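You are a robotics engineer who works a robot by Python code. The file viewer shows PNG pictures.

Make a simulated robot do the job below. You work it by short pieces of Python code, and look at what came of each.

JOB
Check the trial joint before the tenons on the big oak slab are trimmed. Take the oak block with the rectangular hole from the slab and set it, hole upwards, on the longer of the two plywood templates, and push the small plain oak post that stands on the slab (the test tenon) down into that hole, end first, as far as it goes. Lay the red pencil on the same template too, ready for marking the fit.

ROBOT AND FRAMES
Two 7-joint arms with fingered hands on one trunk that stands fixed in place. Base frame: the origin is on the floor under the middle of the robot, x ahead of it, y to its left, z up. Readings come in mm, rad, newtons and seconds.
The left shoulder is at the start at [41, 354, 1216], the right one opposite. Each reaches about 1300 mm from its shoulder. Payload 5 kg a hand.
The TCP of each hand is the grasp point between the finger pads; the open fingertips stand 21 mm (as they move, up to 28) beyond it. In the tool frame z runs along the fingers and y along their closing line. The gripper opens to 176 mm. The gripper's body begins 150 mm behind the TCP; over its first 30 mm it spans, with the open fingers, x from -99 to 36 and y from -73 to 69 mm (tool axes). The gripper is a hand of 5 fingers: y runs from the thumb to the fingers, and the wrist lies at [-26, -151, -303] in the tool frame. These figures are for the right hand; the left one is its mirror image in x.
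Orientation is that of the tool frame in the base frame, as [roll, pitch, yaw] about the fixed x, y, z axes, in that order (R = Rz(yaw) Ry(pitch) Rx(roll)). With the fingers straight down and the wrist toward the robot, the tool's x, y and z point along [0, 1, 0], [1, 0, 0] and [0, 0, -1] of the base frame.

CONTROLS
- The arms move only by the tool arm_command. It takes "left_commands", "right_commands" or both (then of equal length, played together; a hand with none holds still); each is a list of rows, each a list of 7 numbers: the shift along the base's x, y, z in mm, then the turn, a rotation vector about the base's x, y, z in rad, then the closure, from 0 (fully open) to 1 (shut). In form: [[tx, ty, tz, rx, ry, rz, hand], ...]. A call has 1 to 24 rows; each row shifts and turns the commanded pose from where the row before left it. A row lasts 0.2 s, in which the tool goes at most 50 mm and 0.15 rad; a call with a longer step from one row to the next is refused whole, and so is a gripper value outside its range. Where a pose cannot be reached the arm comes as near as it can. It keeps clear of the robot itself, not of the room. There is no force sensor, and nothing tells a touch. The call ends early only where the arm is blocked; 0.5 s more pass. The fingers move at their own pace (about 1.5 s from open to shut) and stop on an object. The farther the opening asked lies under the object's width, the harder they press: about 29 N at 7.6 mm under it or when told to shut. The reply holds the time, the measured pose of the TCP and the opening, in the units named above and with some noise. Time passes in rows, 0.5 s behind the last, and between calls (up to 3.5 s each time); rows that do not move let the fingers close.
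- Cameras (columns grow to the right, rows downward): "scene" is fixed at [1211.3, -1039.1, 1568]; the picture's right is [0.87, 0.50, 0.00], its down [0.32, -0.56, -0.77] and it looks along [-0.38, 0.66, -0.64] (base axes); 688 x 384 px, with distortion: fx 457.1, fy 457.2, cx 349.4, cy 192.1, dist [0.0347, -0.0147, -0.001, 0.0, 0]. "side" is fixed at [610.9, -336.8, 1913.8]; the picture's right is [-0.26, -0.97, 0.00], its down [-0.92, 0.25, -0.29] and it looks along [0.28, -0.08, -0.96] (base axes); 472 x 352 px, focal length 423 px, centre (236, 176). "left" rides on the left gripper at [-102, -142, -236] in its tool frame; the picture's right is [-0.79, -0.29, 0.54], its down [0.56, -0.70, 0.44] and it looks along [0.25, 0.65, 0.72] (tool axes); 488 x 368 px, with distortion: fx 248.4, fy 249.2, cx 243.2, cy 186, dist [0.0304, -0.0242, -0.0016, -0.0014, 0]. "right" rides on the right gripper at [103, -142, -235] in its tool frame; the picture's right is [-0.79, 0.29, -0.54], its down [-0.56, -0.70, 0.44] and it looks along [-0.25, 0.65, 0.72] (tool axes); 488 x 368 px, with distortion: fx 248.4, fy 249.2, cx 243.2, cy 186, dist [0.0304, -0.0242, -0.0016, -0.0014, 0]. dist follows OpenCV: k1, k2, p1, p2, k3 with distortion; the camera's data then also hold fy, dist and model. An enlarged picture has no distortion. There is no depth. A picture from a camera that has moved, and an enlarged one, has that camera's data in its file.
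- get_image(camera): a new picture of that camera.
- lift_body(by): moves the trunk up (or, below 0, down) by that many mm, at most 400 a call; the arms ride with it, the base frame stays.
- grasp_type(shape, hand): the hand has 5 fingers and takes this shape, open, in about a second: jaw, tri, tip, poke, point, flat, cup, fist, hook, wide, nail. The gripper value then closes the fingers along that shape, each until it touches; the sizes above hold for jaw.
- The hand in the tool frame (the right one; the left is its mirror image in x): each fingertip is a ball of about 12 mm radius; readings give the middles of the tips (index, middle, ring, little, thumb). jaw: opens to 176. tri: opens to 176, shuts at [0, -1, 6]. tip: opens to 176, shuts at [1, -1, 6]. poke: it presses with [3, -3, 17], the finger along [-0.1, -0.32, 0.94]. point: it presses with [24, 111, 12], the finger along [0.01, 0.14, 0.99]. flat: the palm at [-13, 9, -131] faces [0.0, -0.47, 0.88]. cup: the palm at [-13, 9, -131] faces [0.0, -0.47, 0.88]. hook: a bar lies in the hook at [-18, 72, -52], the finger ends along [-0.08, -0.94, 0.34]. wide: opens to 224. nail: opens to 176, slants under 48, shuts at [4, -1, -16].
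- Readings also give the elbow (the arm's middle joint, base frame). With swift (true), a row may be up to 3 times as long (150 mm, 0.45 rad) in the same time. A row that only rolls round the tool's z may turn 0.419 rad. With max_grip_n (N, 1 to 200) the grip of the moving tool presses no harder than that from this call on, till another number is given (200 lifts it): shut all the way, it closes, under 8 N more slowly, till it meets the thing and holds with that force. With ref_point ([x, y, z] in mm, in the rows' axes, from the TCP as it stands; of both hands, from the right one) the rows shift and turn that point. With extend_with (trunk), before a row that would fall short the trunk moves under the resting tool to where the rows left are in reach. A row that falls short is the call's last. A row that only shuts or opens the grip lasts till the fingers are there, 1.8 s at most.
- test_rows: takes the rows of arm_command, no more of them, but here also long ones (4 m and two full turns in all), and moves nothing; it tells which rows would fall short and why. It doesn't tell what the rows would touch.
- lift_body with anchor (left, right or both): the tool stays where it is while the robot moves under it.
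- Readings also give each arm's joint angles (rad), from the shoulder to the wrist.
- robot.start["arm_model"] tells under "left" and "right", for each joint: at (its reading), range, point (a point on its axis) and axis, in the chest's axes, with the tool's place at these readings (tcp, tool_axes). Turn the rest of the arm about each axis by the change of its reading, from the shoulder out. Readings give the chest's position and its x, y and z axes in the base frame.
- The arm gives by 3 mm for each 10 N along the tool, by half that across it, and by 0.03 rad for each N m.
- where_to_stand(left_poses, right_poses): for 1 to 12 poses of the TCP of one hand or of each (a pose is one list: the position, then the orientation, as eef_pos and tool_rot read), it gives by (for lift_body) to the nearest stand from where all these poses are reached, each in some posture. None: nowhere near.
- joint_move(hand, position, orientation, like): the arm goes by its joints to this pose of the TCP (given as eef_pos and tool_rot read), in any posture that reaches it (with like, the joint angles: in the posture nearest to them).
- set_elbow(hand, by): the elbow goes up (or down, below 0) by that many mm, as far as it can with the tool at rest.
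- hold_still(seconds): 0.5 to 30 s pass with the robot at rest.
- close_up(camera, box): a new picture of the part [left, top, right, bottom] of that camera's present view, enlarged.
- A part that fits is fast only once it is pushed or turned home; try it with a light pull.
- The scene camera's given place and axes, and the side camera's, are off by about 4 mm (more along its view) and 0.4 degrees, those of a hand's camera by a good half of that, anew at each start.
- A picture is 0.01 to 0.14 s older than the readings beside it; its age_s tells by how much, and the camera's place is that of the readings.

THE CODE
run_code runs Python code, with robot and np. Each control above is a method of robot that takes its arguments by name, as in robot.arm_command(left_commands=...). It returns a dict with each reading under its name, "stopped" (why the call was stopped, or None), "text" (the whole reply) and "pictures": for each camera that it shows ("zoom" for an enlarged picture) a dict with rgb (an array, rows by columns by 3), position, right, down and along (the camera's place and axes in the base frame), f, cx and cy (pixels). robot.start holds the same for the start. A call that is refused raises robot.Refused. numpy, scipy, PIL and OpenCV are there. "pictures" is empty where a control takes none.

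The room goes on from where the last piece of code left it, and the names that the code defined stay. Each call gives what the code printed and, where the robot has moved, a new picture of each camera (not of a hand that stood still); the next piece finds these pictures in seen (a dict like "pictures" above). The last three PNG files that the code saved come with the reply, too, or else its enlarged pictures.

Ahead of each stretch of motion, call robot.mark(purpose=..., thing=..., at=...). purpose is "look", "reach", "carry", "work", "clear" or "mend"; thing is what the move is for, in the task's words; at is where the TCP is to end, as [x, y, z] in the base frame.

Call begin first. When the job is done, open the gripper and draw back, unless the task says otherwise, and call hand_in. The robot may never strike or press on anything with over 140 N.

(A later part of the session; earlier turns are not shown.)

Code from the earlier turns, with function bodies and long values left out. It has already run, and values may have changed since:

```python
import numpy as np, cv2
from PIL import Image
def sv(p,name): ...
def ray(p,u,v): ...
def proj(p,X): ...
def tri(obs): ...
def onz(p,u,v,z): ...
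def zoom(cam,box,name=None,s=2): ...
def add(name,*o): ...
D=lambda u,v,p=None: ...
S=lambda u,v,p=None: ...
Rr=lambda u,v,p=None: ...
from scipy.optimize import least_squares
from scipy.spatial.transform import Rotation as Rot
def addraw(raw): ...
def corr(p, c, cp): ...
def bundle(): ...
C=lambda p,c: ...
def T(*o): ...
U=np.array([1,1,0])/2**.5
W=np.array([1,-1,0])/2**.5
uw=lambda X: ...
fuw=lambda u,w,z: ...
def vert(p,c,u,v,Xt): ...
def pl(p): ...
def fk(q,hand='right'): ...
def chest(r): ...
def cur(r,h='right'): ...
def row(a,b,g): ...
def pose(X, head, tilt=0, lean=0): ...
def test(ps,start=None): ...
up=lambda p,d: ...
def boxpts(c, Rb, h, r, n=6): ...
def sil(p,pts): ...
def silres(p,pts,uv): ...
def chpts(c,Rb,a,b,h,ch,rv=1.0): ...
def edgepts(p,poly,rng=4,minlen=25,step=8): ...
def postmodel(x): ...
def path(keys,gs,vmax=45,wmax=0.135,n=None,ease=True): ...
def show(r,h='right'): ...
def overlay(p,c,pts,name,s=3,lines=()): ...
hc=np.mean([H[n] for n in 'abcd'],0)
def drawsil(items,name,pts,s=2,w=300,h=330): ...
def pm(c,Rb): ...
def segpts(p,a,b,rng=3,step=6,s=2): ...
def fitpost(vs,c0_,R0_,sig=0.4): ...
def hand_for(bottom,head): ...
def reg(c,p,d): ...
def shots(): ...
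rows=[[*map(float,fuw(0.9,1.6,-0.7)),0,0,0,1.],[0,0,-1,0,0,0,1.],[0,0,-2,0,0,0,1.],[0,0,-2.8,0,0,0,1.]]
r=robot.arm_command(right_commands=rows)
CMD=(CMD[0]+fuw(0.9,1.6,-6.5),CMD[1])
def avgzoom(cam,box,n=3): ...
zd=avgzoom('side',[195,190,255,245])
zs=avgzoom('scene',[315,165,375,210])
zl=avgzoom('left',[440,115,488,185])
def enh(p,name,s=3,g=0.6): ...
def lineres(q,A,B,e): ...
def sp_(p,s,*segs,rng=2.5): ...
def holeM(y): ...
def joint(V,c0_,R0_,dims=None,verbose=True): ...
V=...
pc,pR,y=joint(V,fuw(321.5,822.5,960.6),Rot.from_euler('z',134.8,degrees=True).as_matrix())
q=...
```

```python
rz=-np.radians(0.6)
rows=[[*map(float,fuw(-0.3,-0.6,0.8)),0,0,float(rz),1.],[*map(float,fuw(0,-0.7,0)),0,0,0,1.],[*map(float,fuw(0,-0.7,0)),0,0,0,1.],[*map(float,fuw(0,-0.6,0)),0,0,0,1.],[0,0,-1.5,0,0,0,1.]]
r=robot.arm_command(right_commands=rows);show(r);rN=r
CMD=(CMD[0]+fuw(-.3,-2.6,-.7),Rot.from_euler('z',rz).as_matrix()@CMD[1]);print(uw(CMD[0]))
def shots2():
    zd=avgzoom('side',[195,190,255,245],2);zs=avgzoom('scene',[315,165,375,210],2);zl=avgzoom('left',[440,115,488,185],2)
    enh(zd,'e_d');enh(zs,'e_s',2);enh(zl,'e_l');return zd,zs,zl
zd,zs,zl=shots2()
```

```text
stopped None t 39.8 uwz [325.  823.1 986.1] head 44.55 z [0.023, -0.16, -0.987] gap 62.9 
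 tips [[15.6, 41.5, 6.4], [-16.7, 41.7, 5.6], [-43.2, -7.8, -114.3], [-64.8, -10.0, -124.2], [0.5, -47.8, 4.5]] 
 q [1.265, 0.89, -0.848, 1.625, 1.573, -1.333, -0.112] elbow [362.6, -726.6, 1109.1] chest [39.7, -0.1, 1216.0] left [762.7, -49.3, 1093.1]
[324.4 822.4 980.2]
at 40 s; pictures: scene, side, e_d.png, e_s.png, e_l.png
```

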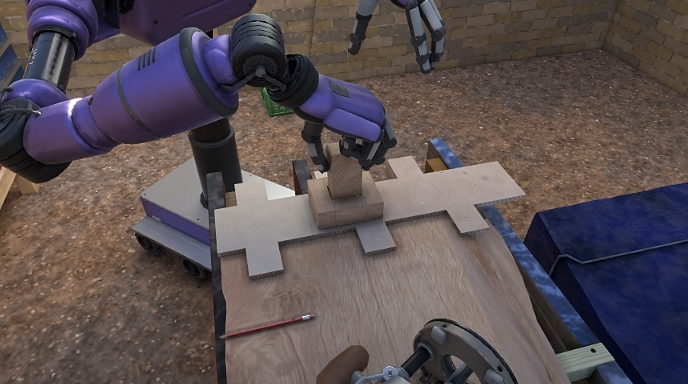

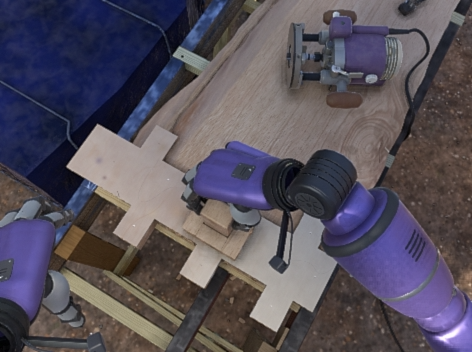

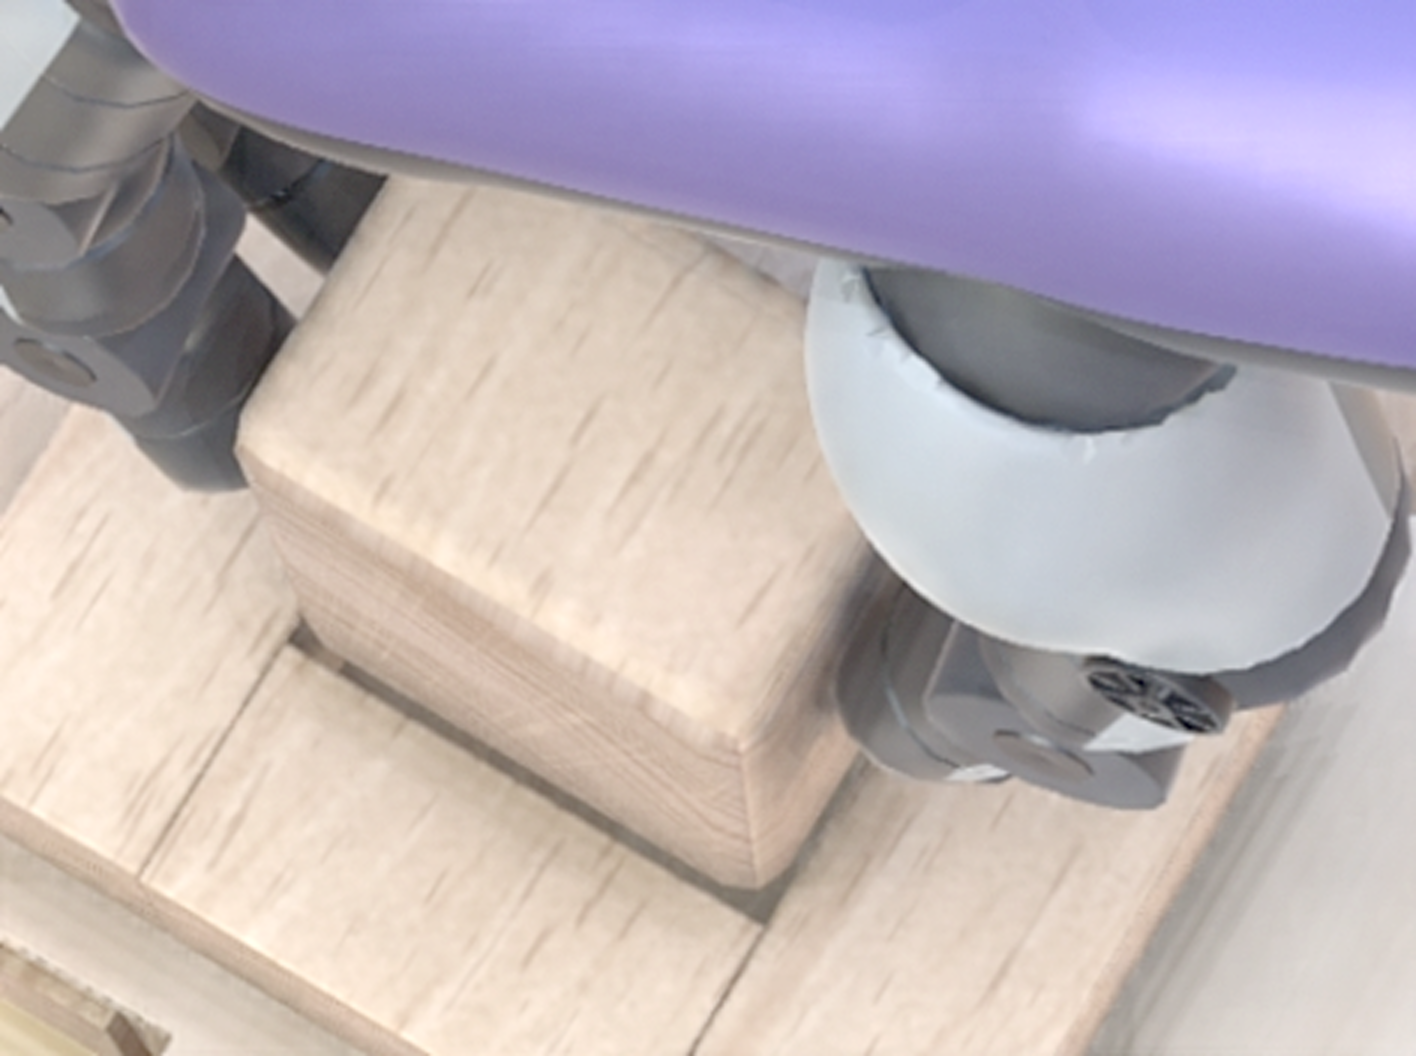

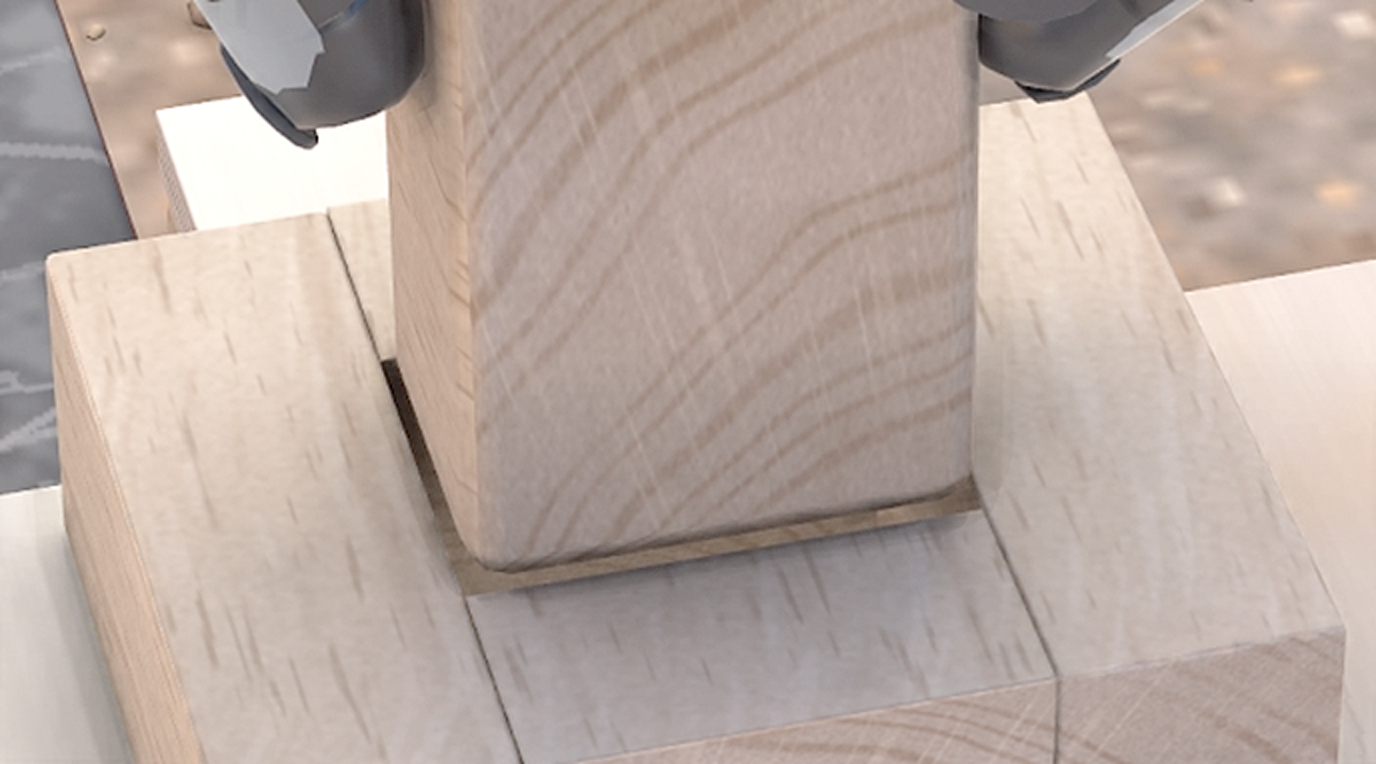

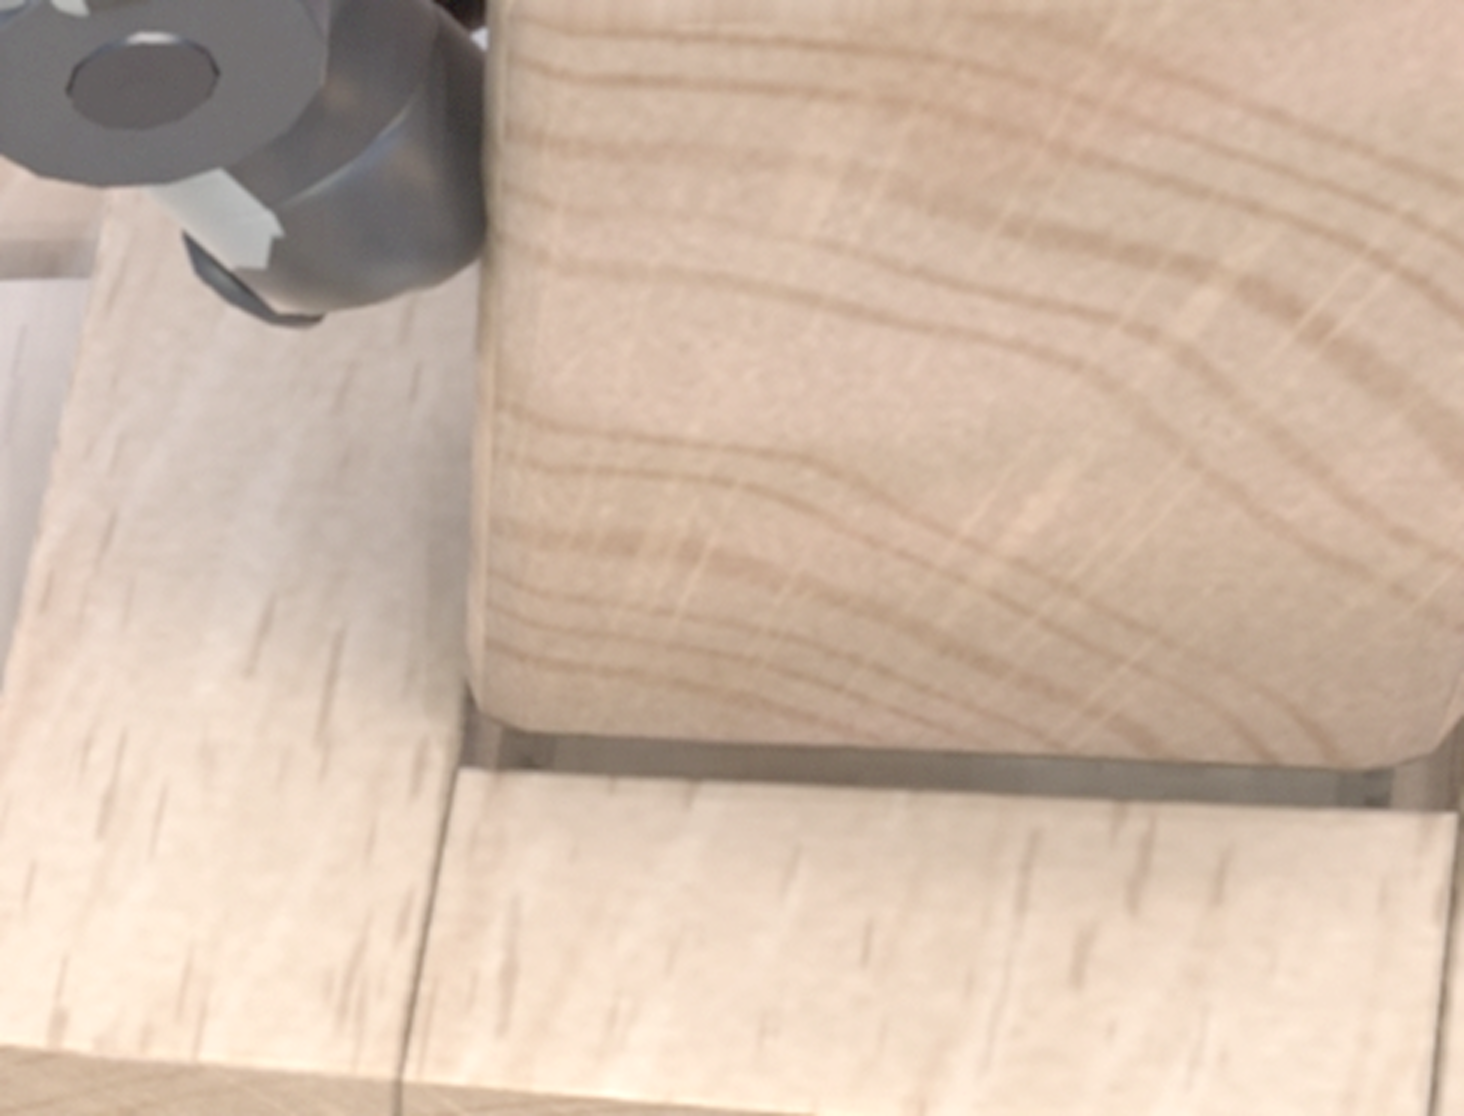

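```python
V=[('side',zd,{'ab':sp_(zd,3,((345,675),(745,912))),'bc':sp_(zd,3,((775,908),(810,850)))},sp_(zd,3,((350,662),(705,874)),((783,871),(848,770)),((258,392),(285,345)),((332,262),(378,190)),((264,520),(293,595)))),
('scene',zs,{'cd':sp_(zs,2,((480,594),(960,511))),'bc':sp_(zs,2,((385,372),(425,485)))},sp_(zs,2,((387,130),(396,340)),((403,385),(452,525)),((550,567),(930,498)),((973,460),(979,120)))),
('left',zl,{'ab':sp_(zl,3,((480,769),(1440,813))),'ad':sp_(zl,3,((460,750),(465,700)))},sp_(zl,3,((560,734),(1350,769)),((485,70),(484,220)),((471,560),(469,660))))]
for d in [None,(48,68,4),(49,69,5),(48,68,3)]:
    pc,pR,y=joint(V,fuw(321.5,822.,960.6),Rot.from_euler('z',134.5,degrees=True).as_matrix(),d)
```

```text
foot-hole [0.33, 1.81, 1.87] tilt [-0.17, -0.45] post head 44.41 hole head 44.52 dims [50.6, 68.84, 4.71] sh [-0.2  0.4 -0.2  0.3 -0.9  1.1] med mm 0.062
foot-hole [0.32, 0.45, 1.04] tilt [0.13, 2.23] post head 44.71 hole head 44.52 dims [48, 68, 4] sh [-0.1  0.5 -0.3  0.4 -1.5  1.1] med mm 0.089
foot-hole [0.49, 1.03, 0.9] tilt [-0.17, 0.79] post head 44.58 hole head 44.52 dims [49, 69, 5] sh [-0.2  0.4 -0.3  0.3 -0.9  1.1] med mm 0.077
foot-hole [0.36, 0.66, 1.65] tilt [-0.01, 1.82] post head 44.65 hole head 44.52 dims [48, 68, 3] sh [-0.   0.5 -0.3  0.4 -1.5  1.1] med mm 0.093
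at 40 s; pictures: none, as the robot has not moved
```

```python
def gaps(V):
    for c,p,he,pe in V:
        q=C(p,c);zz=hc[2]
        Pp=np.array([uw(onz(q,*e,zz)) for e in pe])
        for nm,e in he.items():
            Ph=np.array([uw(onz(q,*k,zz)) for k in e]);ax=1 if nm in('ab','cd') else 0;o=1-ax
            co=np.polyfit(Ph[:,o],Ph[:,ax],1) if ax==1 else [0.008,np.median(Ph[:,ax]-0.008*Ph[:,o])]
            d=Pp[:,ax]-np.polyval(co,Pp[:,o]);m=(abs(d)<6)&(abs(Pp[:,o]-uw(hc)[o])<(28 if ax==1 else 19))
            cam=uw(q['position']);th=np.degrees(np.arctan2(Ph[:,ax].mean()-cam[ax],cam[2]-zz))
            if m.sum()>1: print(c,nm,'gap',np.median(d[m]).round(2),'n',m.sum(),'slope deg',np.degrees(np.polyfit(Pp[m,o],d[m],1)[0]).round(2),'view angle',th.round(1))
gaps(V)
```

```text
side ab gap 2.2 n 27 slope deg 0.18 view angle 7.0
side bc gap 1.42 n 8 slope deg -1.91 view angle 5.2
scene cd gap -3.11 n 36 slope deg -1.09 view angle -48.2
scene bc gap 2.23 n 13 slope deg -1.0 view angle 13.9
left ab gap 4.58 n 52 slope deg 0.25 view angle 30.1
left ad gap 0.79 n 6 slope deg 5.73 view angle 3.5
at 40 s; pictures: none, as the robot has not moved
```

```python
rows=[[*map(float,fuw(-0.3,0,1.8)),0,0,0,1.],[*map(float,fuw(-0.4,-0.2,1.4)),0,0,0,1.],[0,0,0,0,0,0,1.],[0,0,-1.0,0,0,0,1.],[0,0,-1.5,0,0,0,1.]]
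r=robot.arm_command(right_commands=rows);show(r);rN=r
CMD=(CMD[0]+fuw(-.7,-.2,.7),CMD[1]);print(uw(CMD[0]))
zd,zs,zl=shots2()
```

```text
stopped None t 41.0 uwz [323.4 821.2 983.8] head 44.54 z [0.024, -0.162, -0.986] gap 62.9 
 tips [[15.6, 41.5, 6.4], [-16.7, 41.7, 5.6], [-43.2, -7.8, -114.3], [-64.8, -10.0, -124.2], [0.5, -47.8, 4.5]] 
 q [1.264, 0.89, -0.846, 1.627, 1.574, -1.333, -0.112] elbow [362.6, -726.6, 1109.1] chest [39.8, -0.1, 1216.1] left [762.7, -49.3, 1093.1]
[323.7 822.2 980.9]
at 41 s; pictures: scene, side, e_d.png, e_s.png, e_l.png
```

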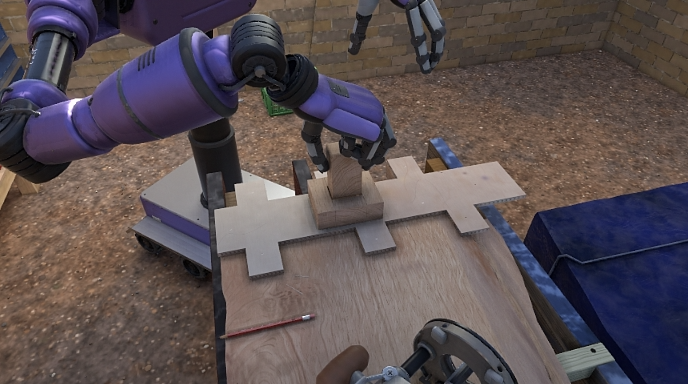

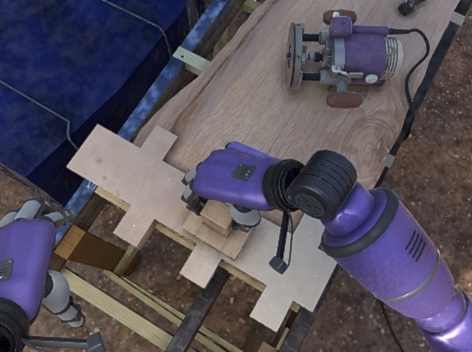

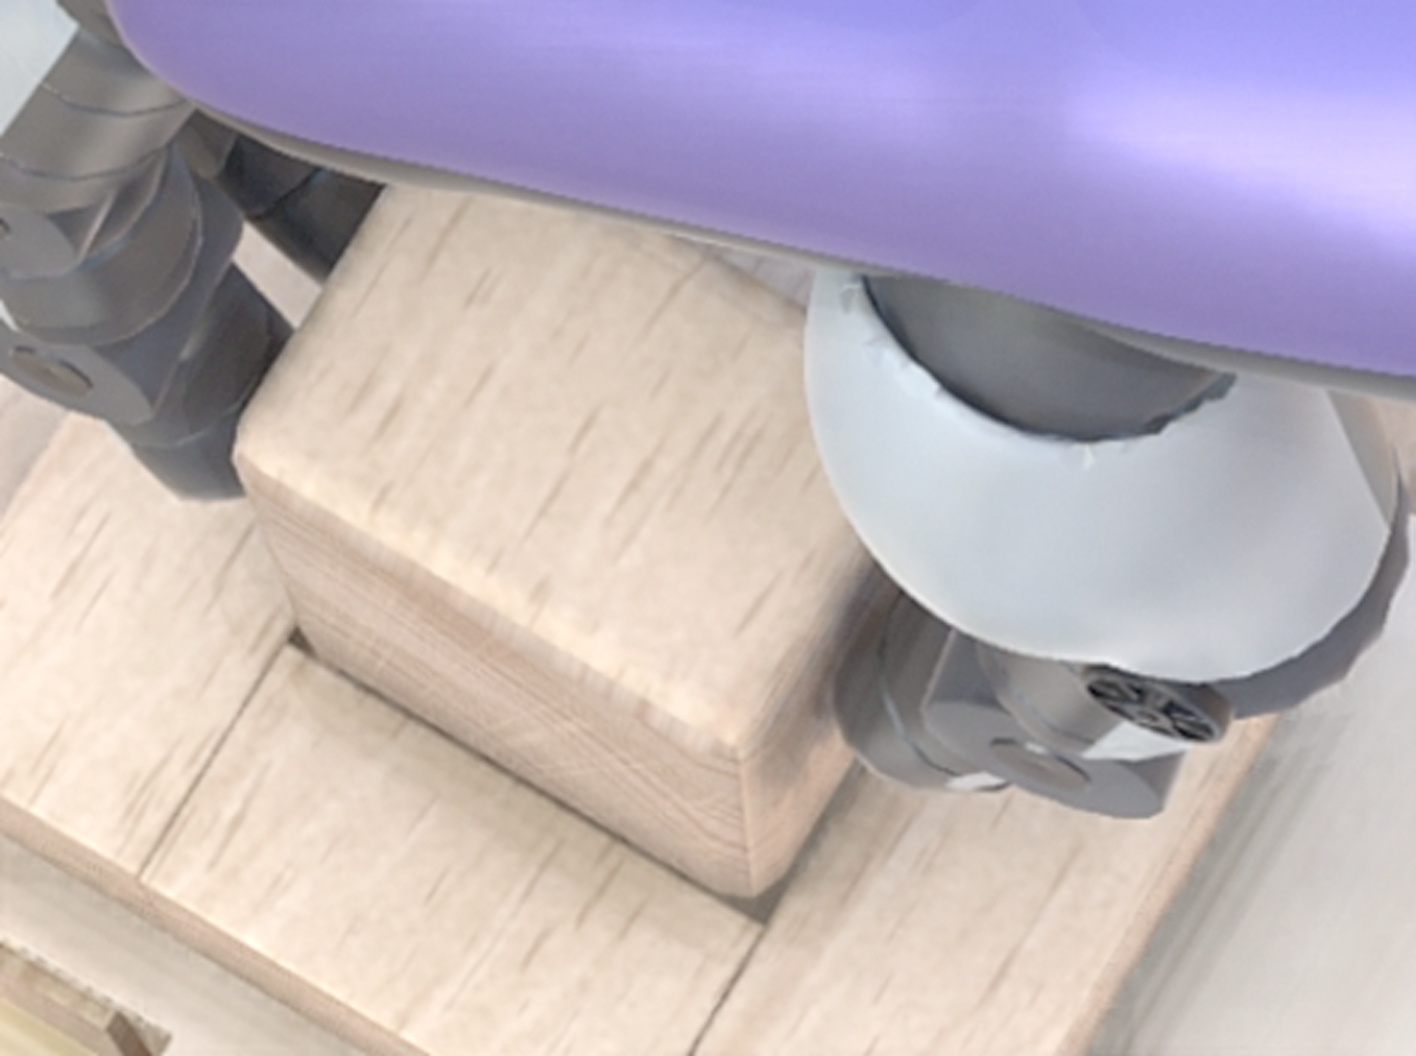

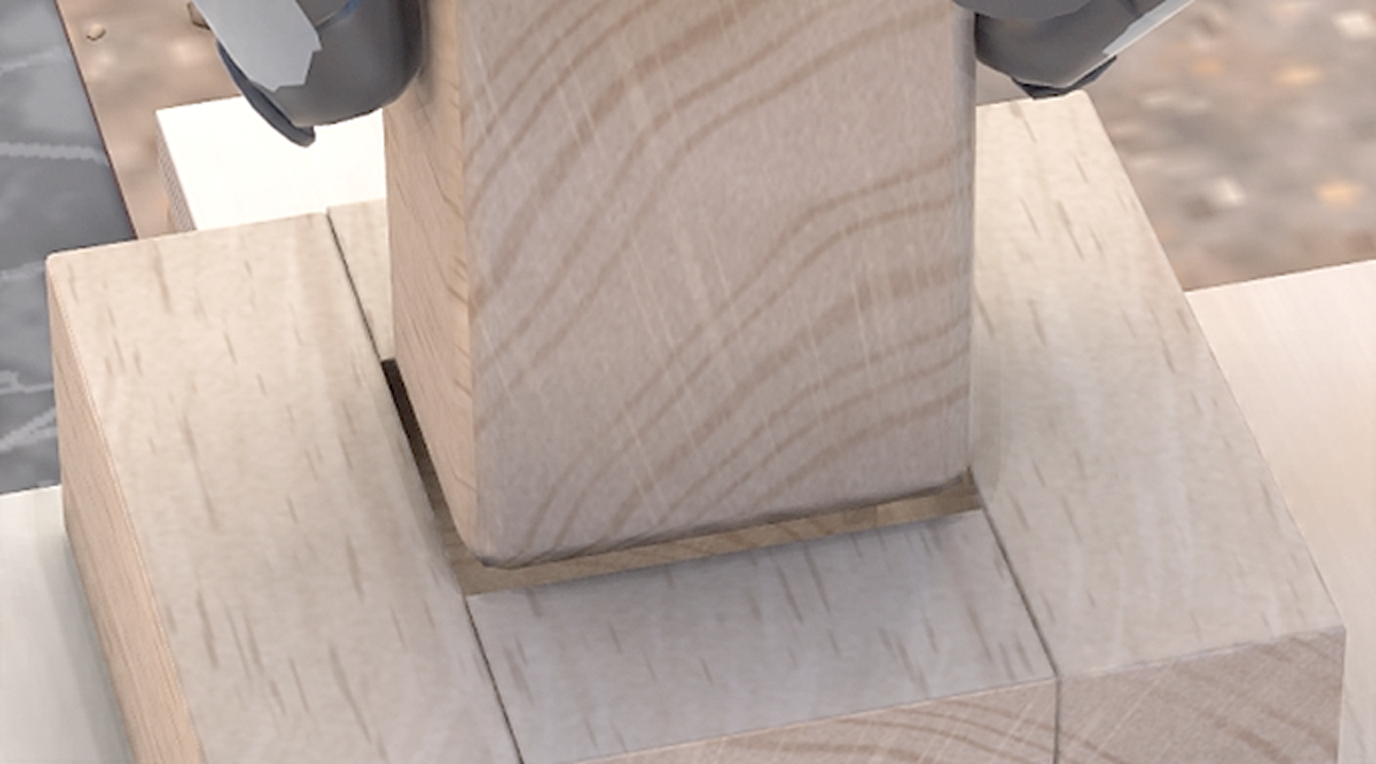

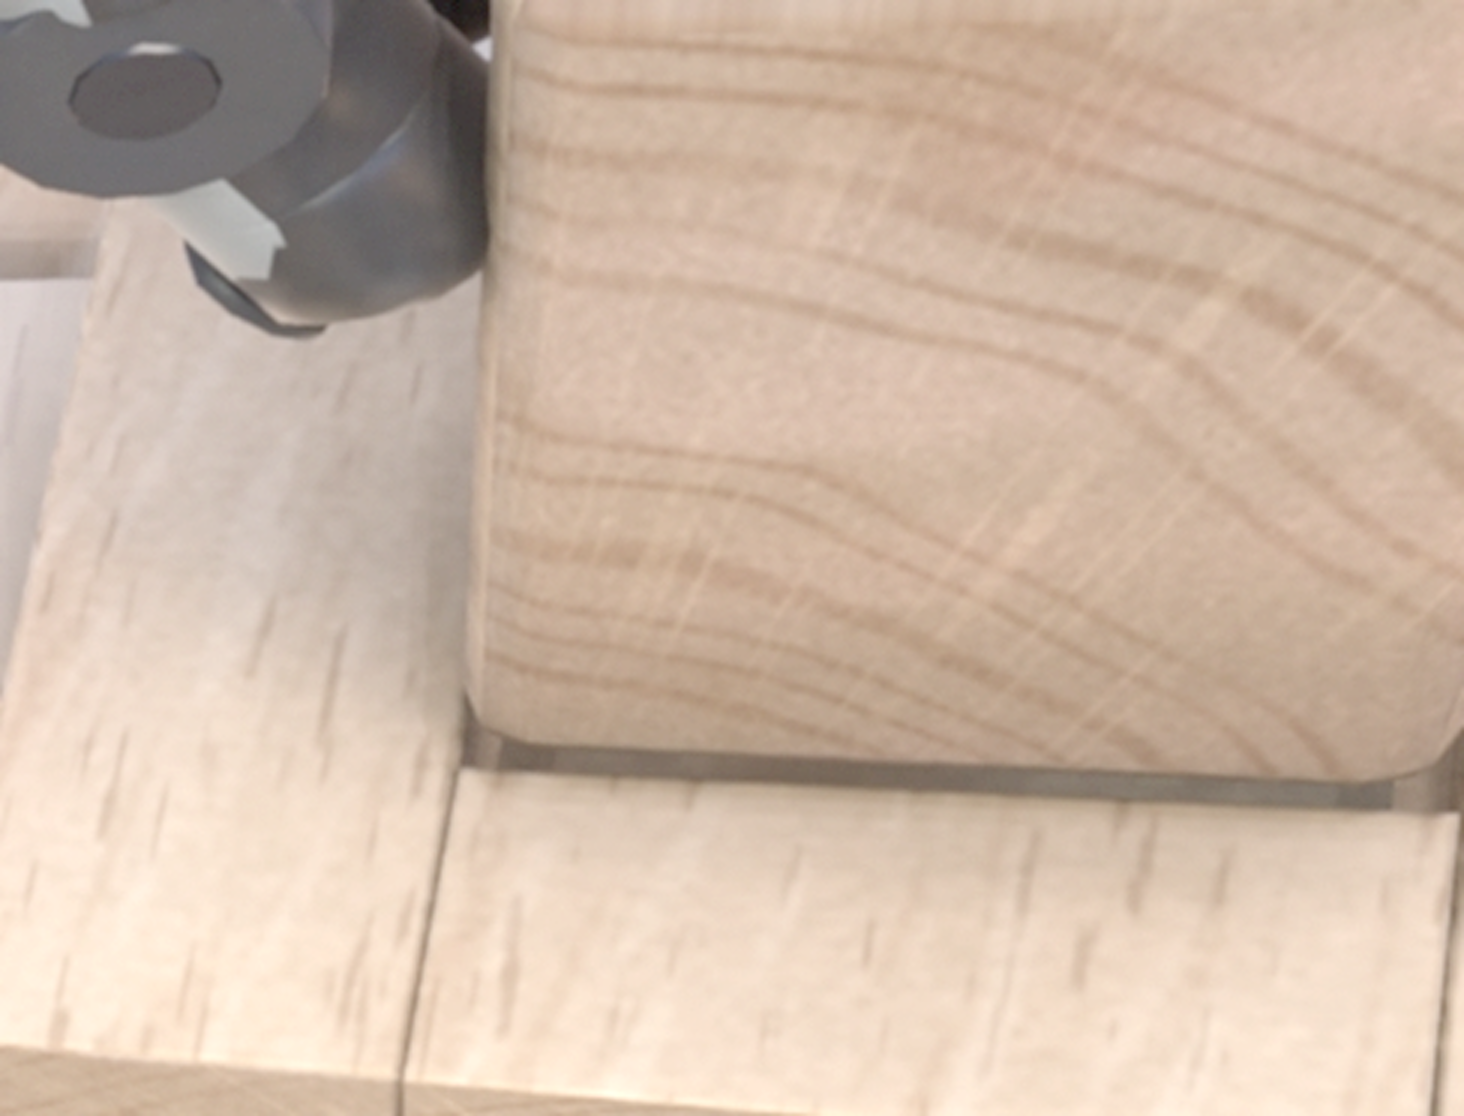

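```python
V=[('side',zd,{'ab':sp_(zd,3,((345,676),(745,913)),rng=1.2),'bc':sp_(zd,3,((775,908),(810,850)))},sp_(zd,3,((350,672),(705,883)),((781,877),(848,770)),((256,398),(283,350)),((330,268),(376,196)),((262,528),(290,603)),rng=1.2)),
('scene',zs,{'cd':sp_(zs,2,((480,594),(960,511))),'bc':sp_(zs,2,((385,372),(425,485)))},sp_(zs,2,((384,130),(394,340)),((402,382),(450,520)),((550,562),(930,492)),((970,455),(975,120)))),
('left',zl,{'ab':sp_(zl,3,((480,769),(1440,813))),'ad':sp_(zl,3,((461,755),(465,715)))},sp_(zl,3,((560,744),(1350,780)),((488,70),(485,230)),((471,560),(468,670))))]
gaps(V)
def onw(q,u,v,w):
    o,d=ray(q,u,v);return uw(o+d*(w-o@W)/(d@W))
q=C(zl,'left')
a_=uw(onz(q,458/3,768/3,hc[2]));b_=uw(onz(q,1459/3,814/3,hc[2]));print('a',a_.round(2).tolist(),'b',b_.round(2).tolist())
for e in sp_(zl,3,((490,10),(485,230)),((474,480),(468,670))): print(e,np.round(onw(q,*e,a_[1]+4)-a_,2).tolist())
q=C(zs,'scene')
b_=uw(onz(q,380/2,360/2,hc[2]));d_=uw(onz(q,983/2,507/2,hc[2]));c_=uw(onz(q,466/2,596/2,hc[2]));print(b_.round(2).tolist(),c_.round(2).tolist(),d_.round(2).tolist())
for e in sp_(zs,2,((384,130),(394,340)))[::4]: print('near right',np.round(onw(q,*e,b_[1]+0.2)-b_,2).tolist())
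for e in sp_(zs,2,((970,455),(975,120)))[::5]: print('far left',np.round(onw(q,*e,d_[1]-1)-d_,2).tolist())
```

```text
Traceback (most recent call last):
  File "code48", line 5, in <module>
    gaps(V)
    ~~~~^^^
  File "code46", line 8, in gaps
    co=np.polyfit(Ph[:,o],Ph[:,ax],1) if ax==1 else [0.008,np.median(Ph[:,ax]-0.008*Ph[:,o])]
                  ~~^^^^^
IndexError: too many indices for array: array is 1-dimensional, but 2 were indexed
at 41 s; pictures: none, as the robot has not moved
```

```python
V=[(c,p,{k:e for k,e in he.items() if len(e)},pe) for c,p,he,pe in V]
gaps(V)
def onw(q,u,v,w):
    o,d=ray(q,u,v);return uw(o+d*(w-o@W)/(d@W))
q=C(zl,'left')
a_=uw(onz(q,458/3,768/3,hc[2]));b_=uw(onz(q,1459/3,814/3,hc[2]));print('a',a_.round(2).tolist(),'b',b_.round(2).tolist())
for e in sp_(zl,3,((490,10),(485,230)),((474,480),(468,670)))[::2]: print(e,np.round(onw(q,*e,a_[1]+4)-a_,2).tolist())
q=C(zs,'scene')
b_=uw(onz(q,380/2,360/2,hc[2]));d_=uw(onz(q,983/2,507/2,hc[2]));c_=uw(onz(q,466/2,596/2,hc[2]));print(b_.round(2).tolist(),c_.round(2).tolist(),d_.round(2).tolist())
for e in sp_(zs,2,((384,130),(394,340)))[::4]: print('near right',np.round(onw(q,*e,b_[1]+0.2)-b_,2).tolist())
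for e in sp_(zs,2,((970,455),(975,120)))[::5]: print('far left',np.round(onw(q,*e,d_[1]-1)-d_,2).tolist())
zr=avgzoom('right',[175,225,255,305],2);enh(zr,'e_r')
```

```text
side bc gap 1.38 n 8 slope deg -1.35 view angle 5.2
scene cd gap -3.93 n 33 slope deg -0.66 view angle -48.2
scene bc gap 2.19 n 13 slope deg -0.91 view angle 13.9
left ab gap 3.35 n 52 slope deg 0.27 view angle 30.1
left ad gap 0.7 n 7 slope deg 3.26 view angle 3.4
a [356.37, 795.8, 900.5] b [285.99, 795.25, 900.5]
[163.8   3.3] [-0.74, 4.0, 111.7]
[164.1  14.6] [-0.84, 4.0, 107.48]
[163.1  25.9] [-0.71, 4.0, 103.21]
[163.1  37.2] [-0.76, 4.0, 98.84]
[162.1  48.5] [-0.62, 4.0, 94.4]
[162.1  59.7] [-0.67, 4.0, 89.85]
[163.   71.1] [-0.93, 4.0, 85.18]
[158. 160.] [-0.33, 4.0, 45.08]
[157.9 171.5] [-0.37, 4.0, 39.36]
[156.  200.3] [-0.09, 4.0, 24.52]
[155.9 211.8] [-0.12, 4.0, 18.32]
[157.  223.4] [-0.45, 4.0, 11.98]
[285.94, 795.95, 900.5] [285.8, 846.25, 900.5] [356.11, 846.58, 900.5]
near right [1.6, 0.2, 39.13]
near right [1.73, 0.2, 32.07]
near right [1.73, 0.2, 24.97]
near right [1.86, 0.2, 17.78]
near right [1.93, 0.2, 10.54]
near right [1.99, 0.2, 3.23]
far left [-2.04, -1.0, 10.44]
far left [-1.91, -1.0, 19.34]
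far left [-1.98, -1.0, 28.2]
far left [-1.45, -1.0, 36.81]
far left [-1.93, -1.0, 45.57]
far left [-2.01, -1.0, 54.13]
far left [-2.01, -1.0, 62.59]
at 41 s; pictures: e_r.png
```

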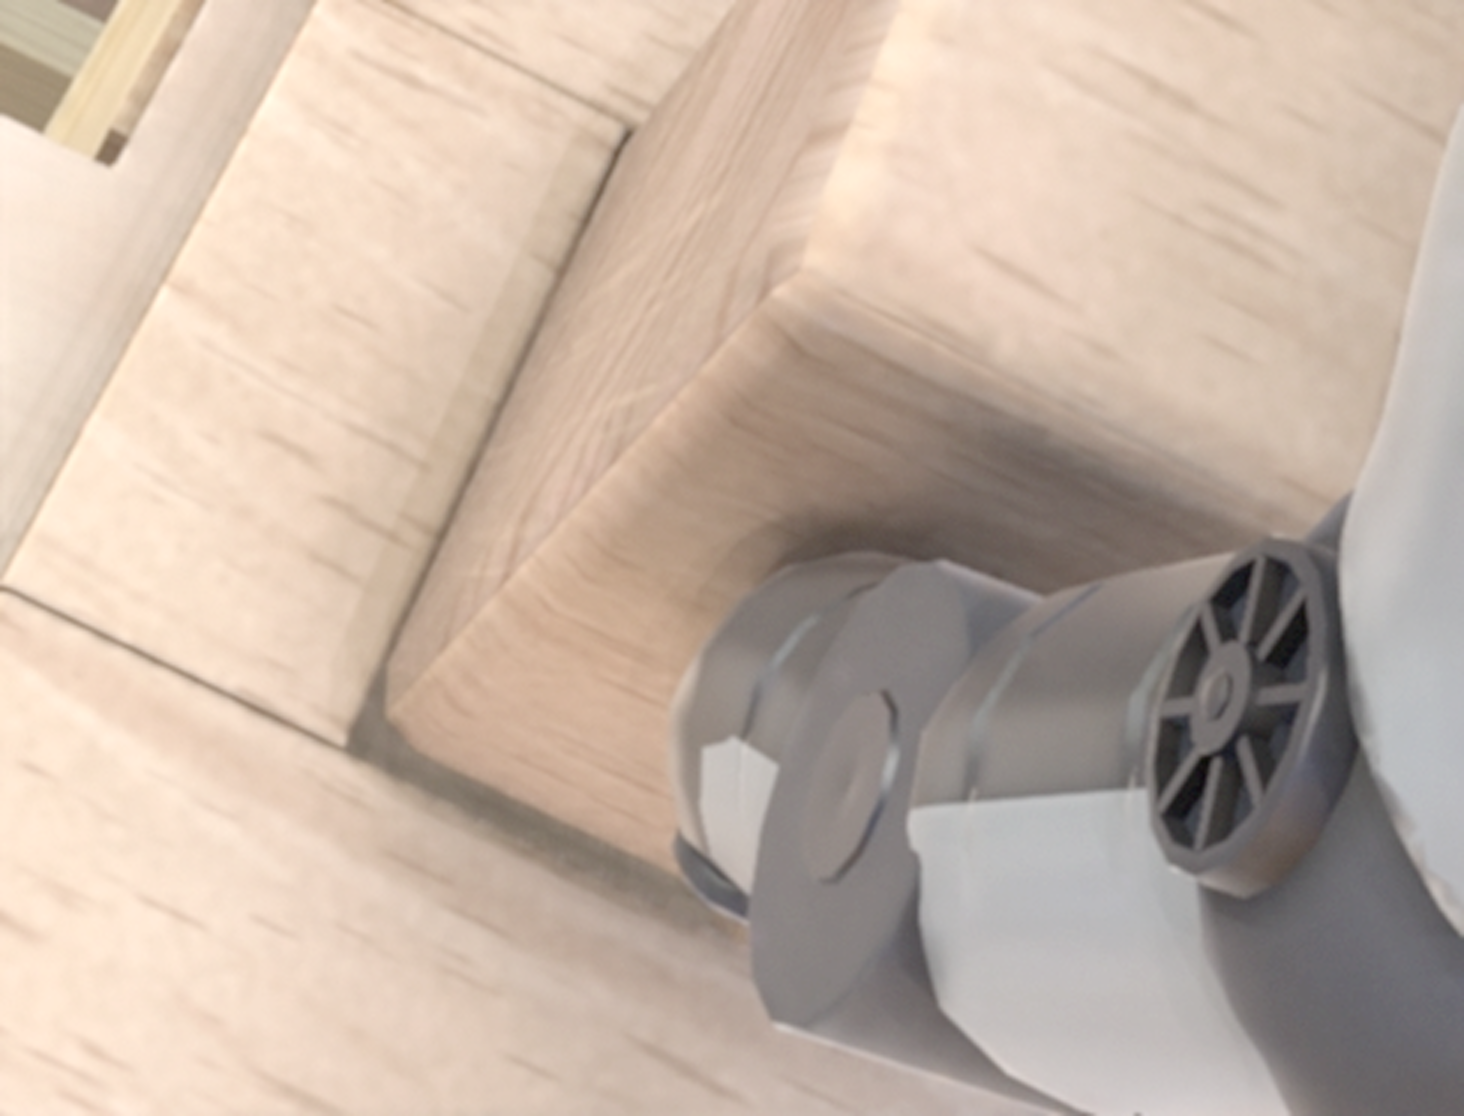

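```python
def about(p,piv,rv,d=(0,0,0)):
    Rm=Rot.from_rotvec(rv).as_matrix();return piv+Rm@(p[0]-piv)+np.array(d),Rm@p[1]
RV=np.radians(U*1.5+W*1.0)
piv=CMD[0]-[0,0,85]
k1=about(CMD,piv,RV*.5);k2=about(CMD,piv,RV,fuw(-.2,.3,-.5));k3=(k2[0]+fuw(-.5,.7,-.3),k2[1]);k4=(k3[0]+fuw(-.5,.7,-.3),k2[1])
ks=[CMD,k1,k2,k3,k4];rows=[row(a,b,1) for a,b in zip(ks,ks[1:])]
r=robot.arm_command(right_commands=rows);show(r);CMD=k4;print(uw(CMD[0]))
zd,zs,zl=shots2()
```

```text
stopped None t 42.1 uwz [322.7 823.3 983.9] head 44.51 z [0.045, -0.187, -0.981] gap 62.9 
 tips [[15.6, 41.5, 6.4], [-16.7, 41.7, 5.6], [-43.2, -7.8, -114.3], [-64.8, -10.0, -124.2], [0.5, -47.8, 4.5]] 
 q [1.246, 0.899, -0.831, 1.618, 1.6, -1.318, -0.127] elbow [358.4, -728.2, 1105.0] chest [38.6, 0.4, 1213.8] left [762.6, -49.0, 1093.1]
[321.  826.1 979.7]
at 42 s; pictures: scene, side, e_d.png, e_s.png, e_l.png
```

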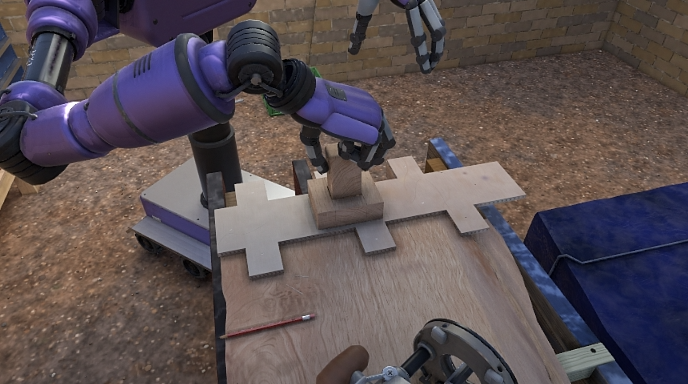

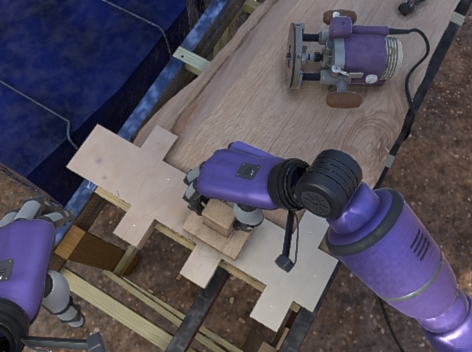

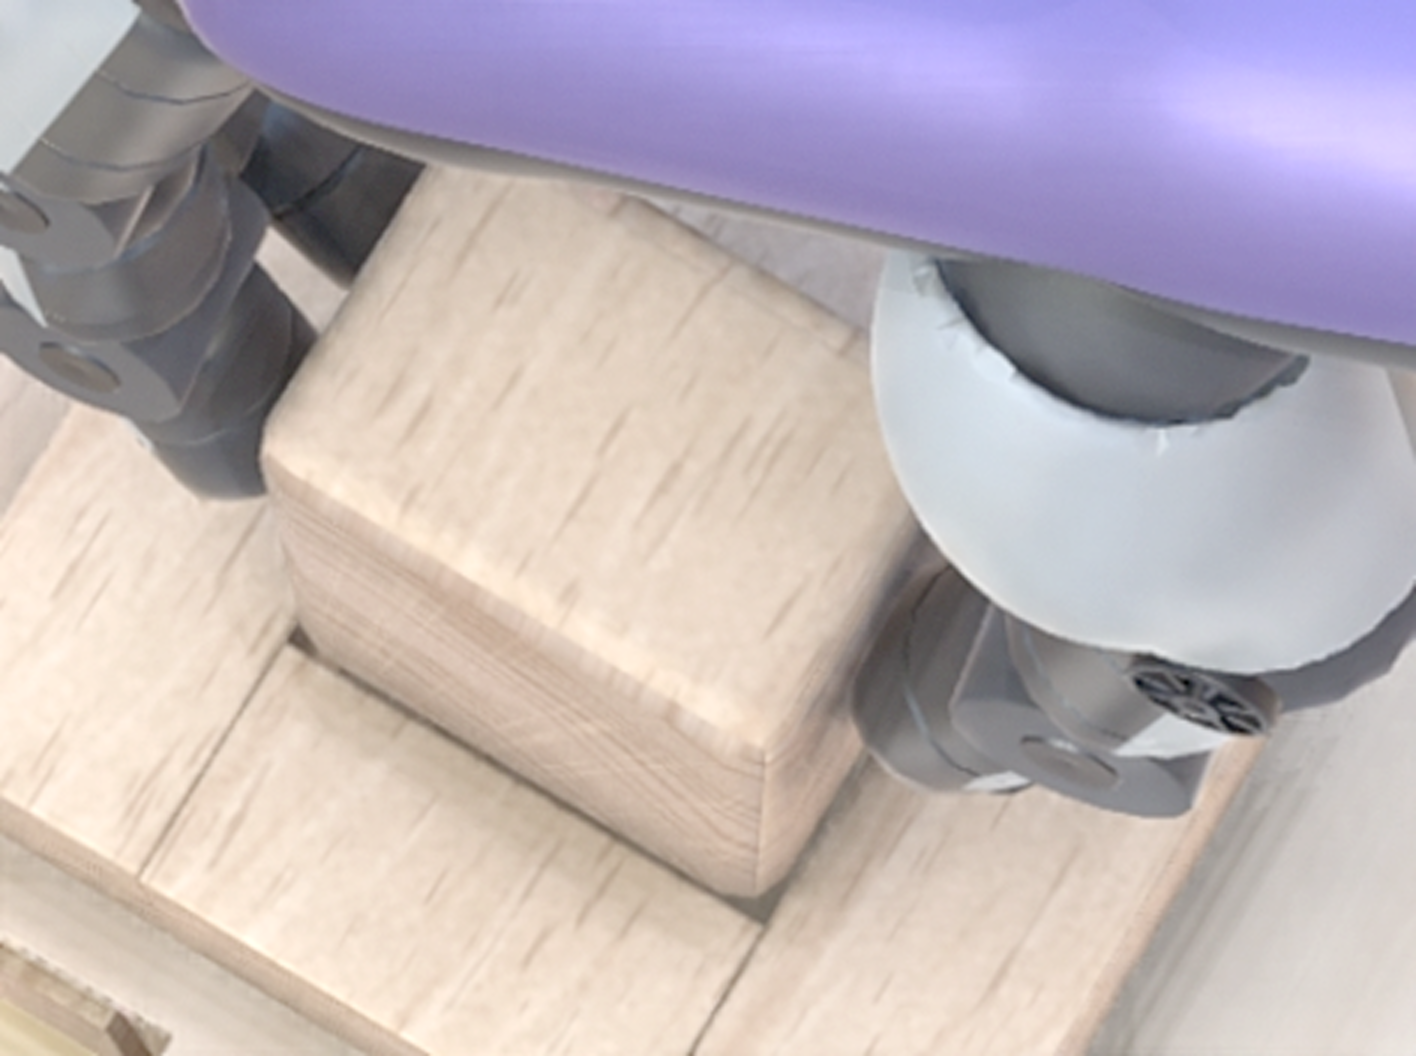

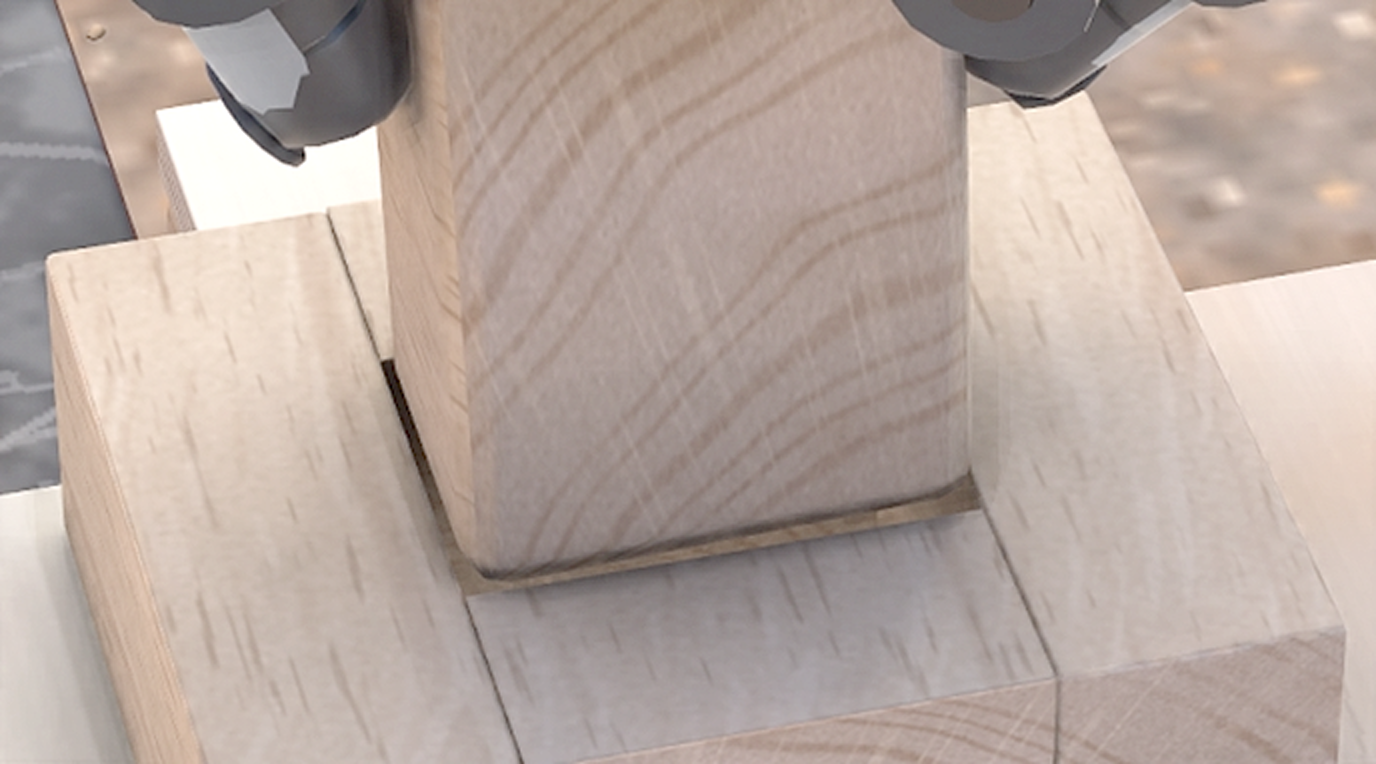

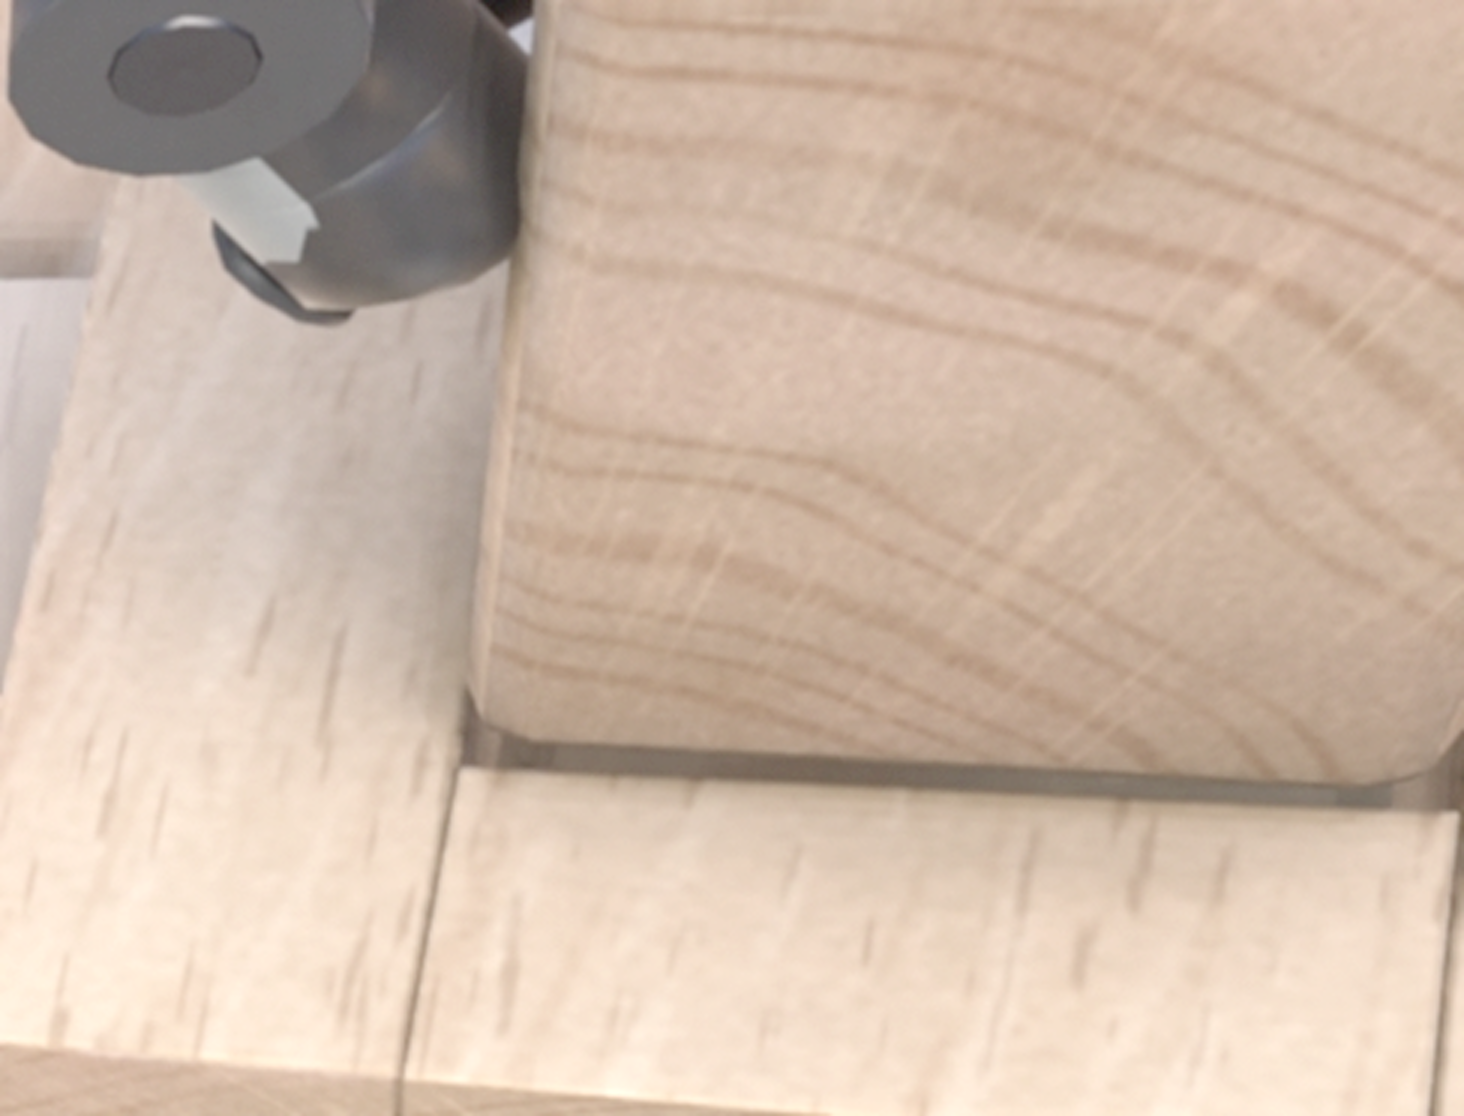

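```python
rows=[[*map(float,fuw(0,0.3,1.0)),0,0,0,1.],[*map(float,fuw(-0.1,0.4,0.8)),0,0,0,1.],[*map(float,fuw(-0.1,0.5,0)),0,0,0,1.],[0,0,0,0,0,0,1.]]
r=robot.arm_command(right_commands=rows);show(r)
CMD=(CMD[0]+fuw(-.2,1.2,1.8),CMD[1]);print(uw(CMD[0]))
zd,zs,zl=shots2()
```

```text
stopped None t 43.0 uwz [321.9 823.8 985. ] head 44.57 z [0.043, -0.191, -0.981] gap 62.9 
 tips [[15.6, 41.5, 6.4], [-16.7, 41.7, 5.6], [-43.2, -7.8, -114.3], [-64.8, -10.0, -124.2], [0.5, -47.8, 4.5]] 
 q [1.248, 0.902, -0.84, 1.611, 1.609, -1.311, -0.134] elbow [353.8, -728.9, 1109.5] chest [39.7, -0.5, 1217.6] left [762.6, -49.0, 1092.9]
[320.8 827.3 981.5]
at 43 s; pictures: scene, side, e_d.png, e_s.png, e_l.png
```

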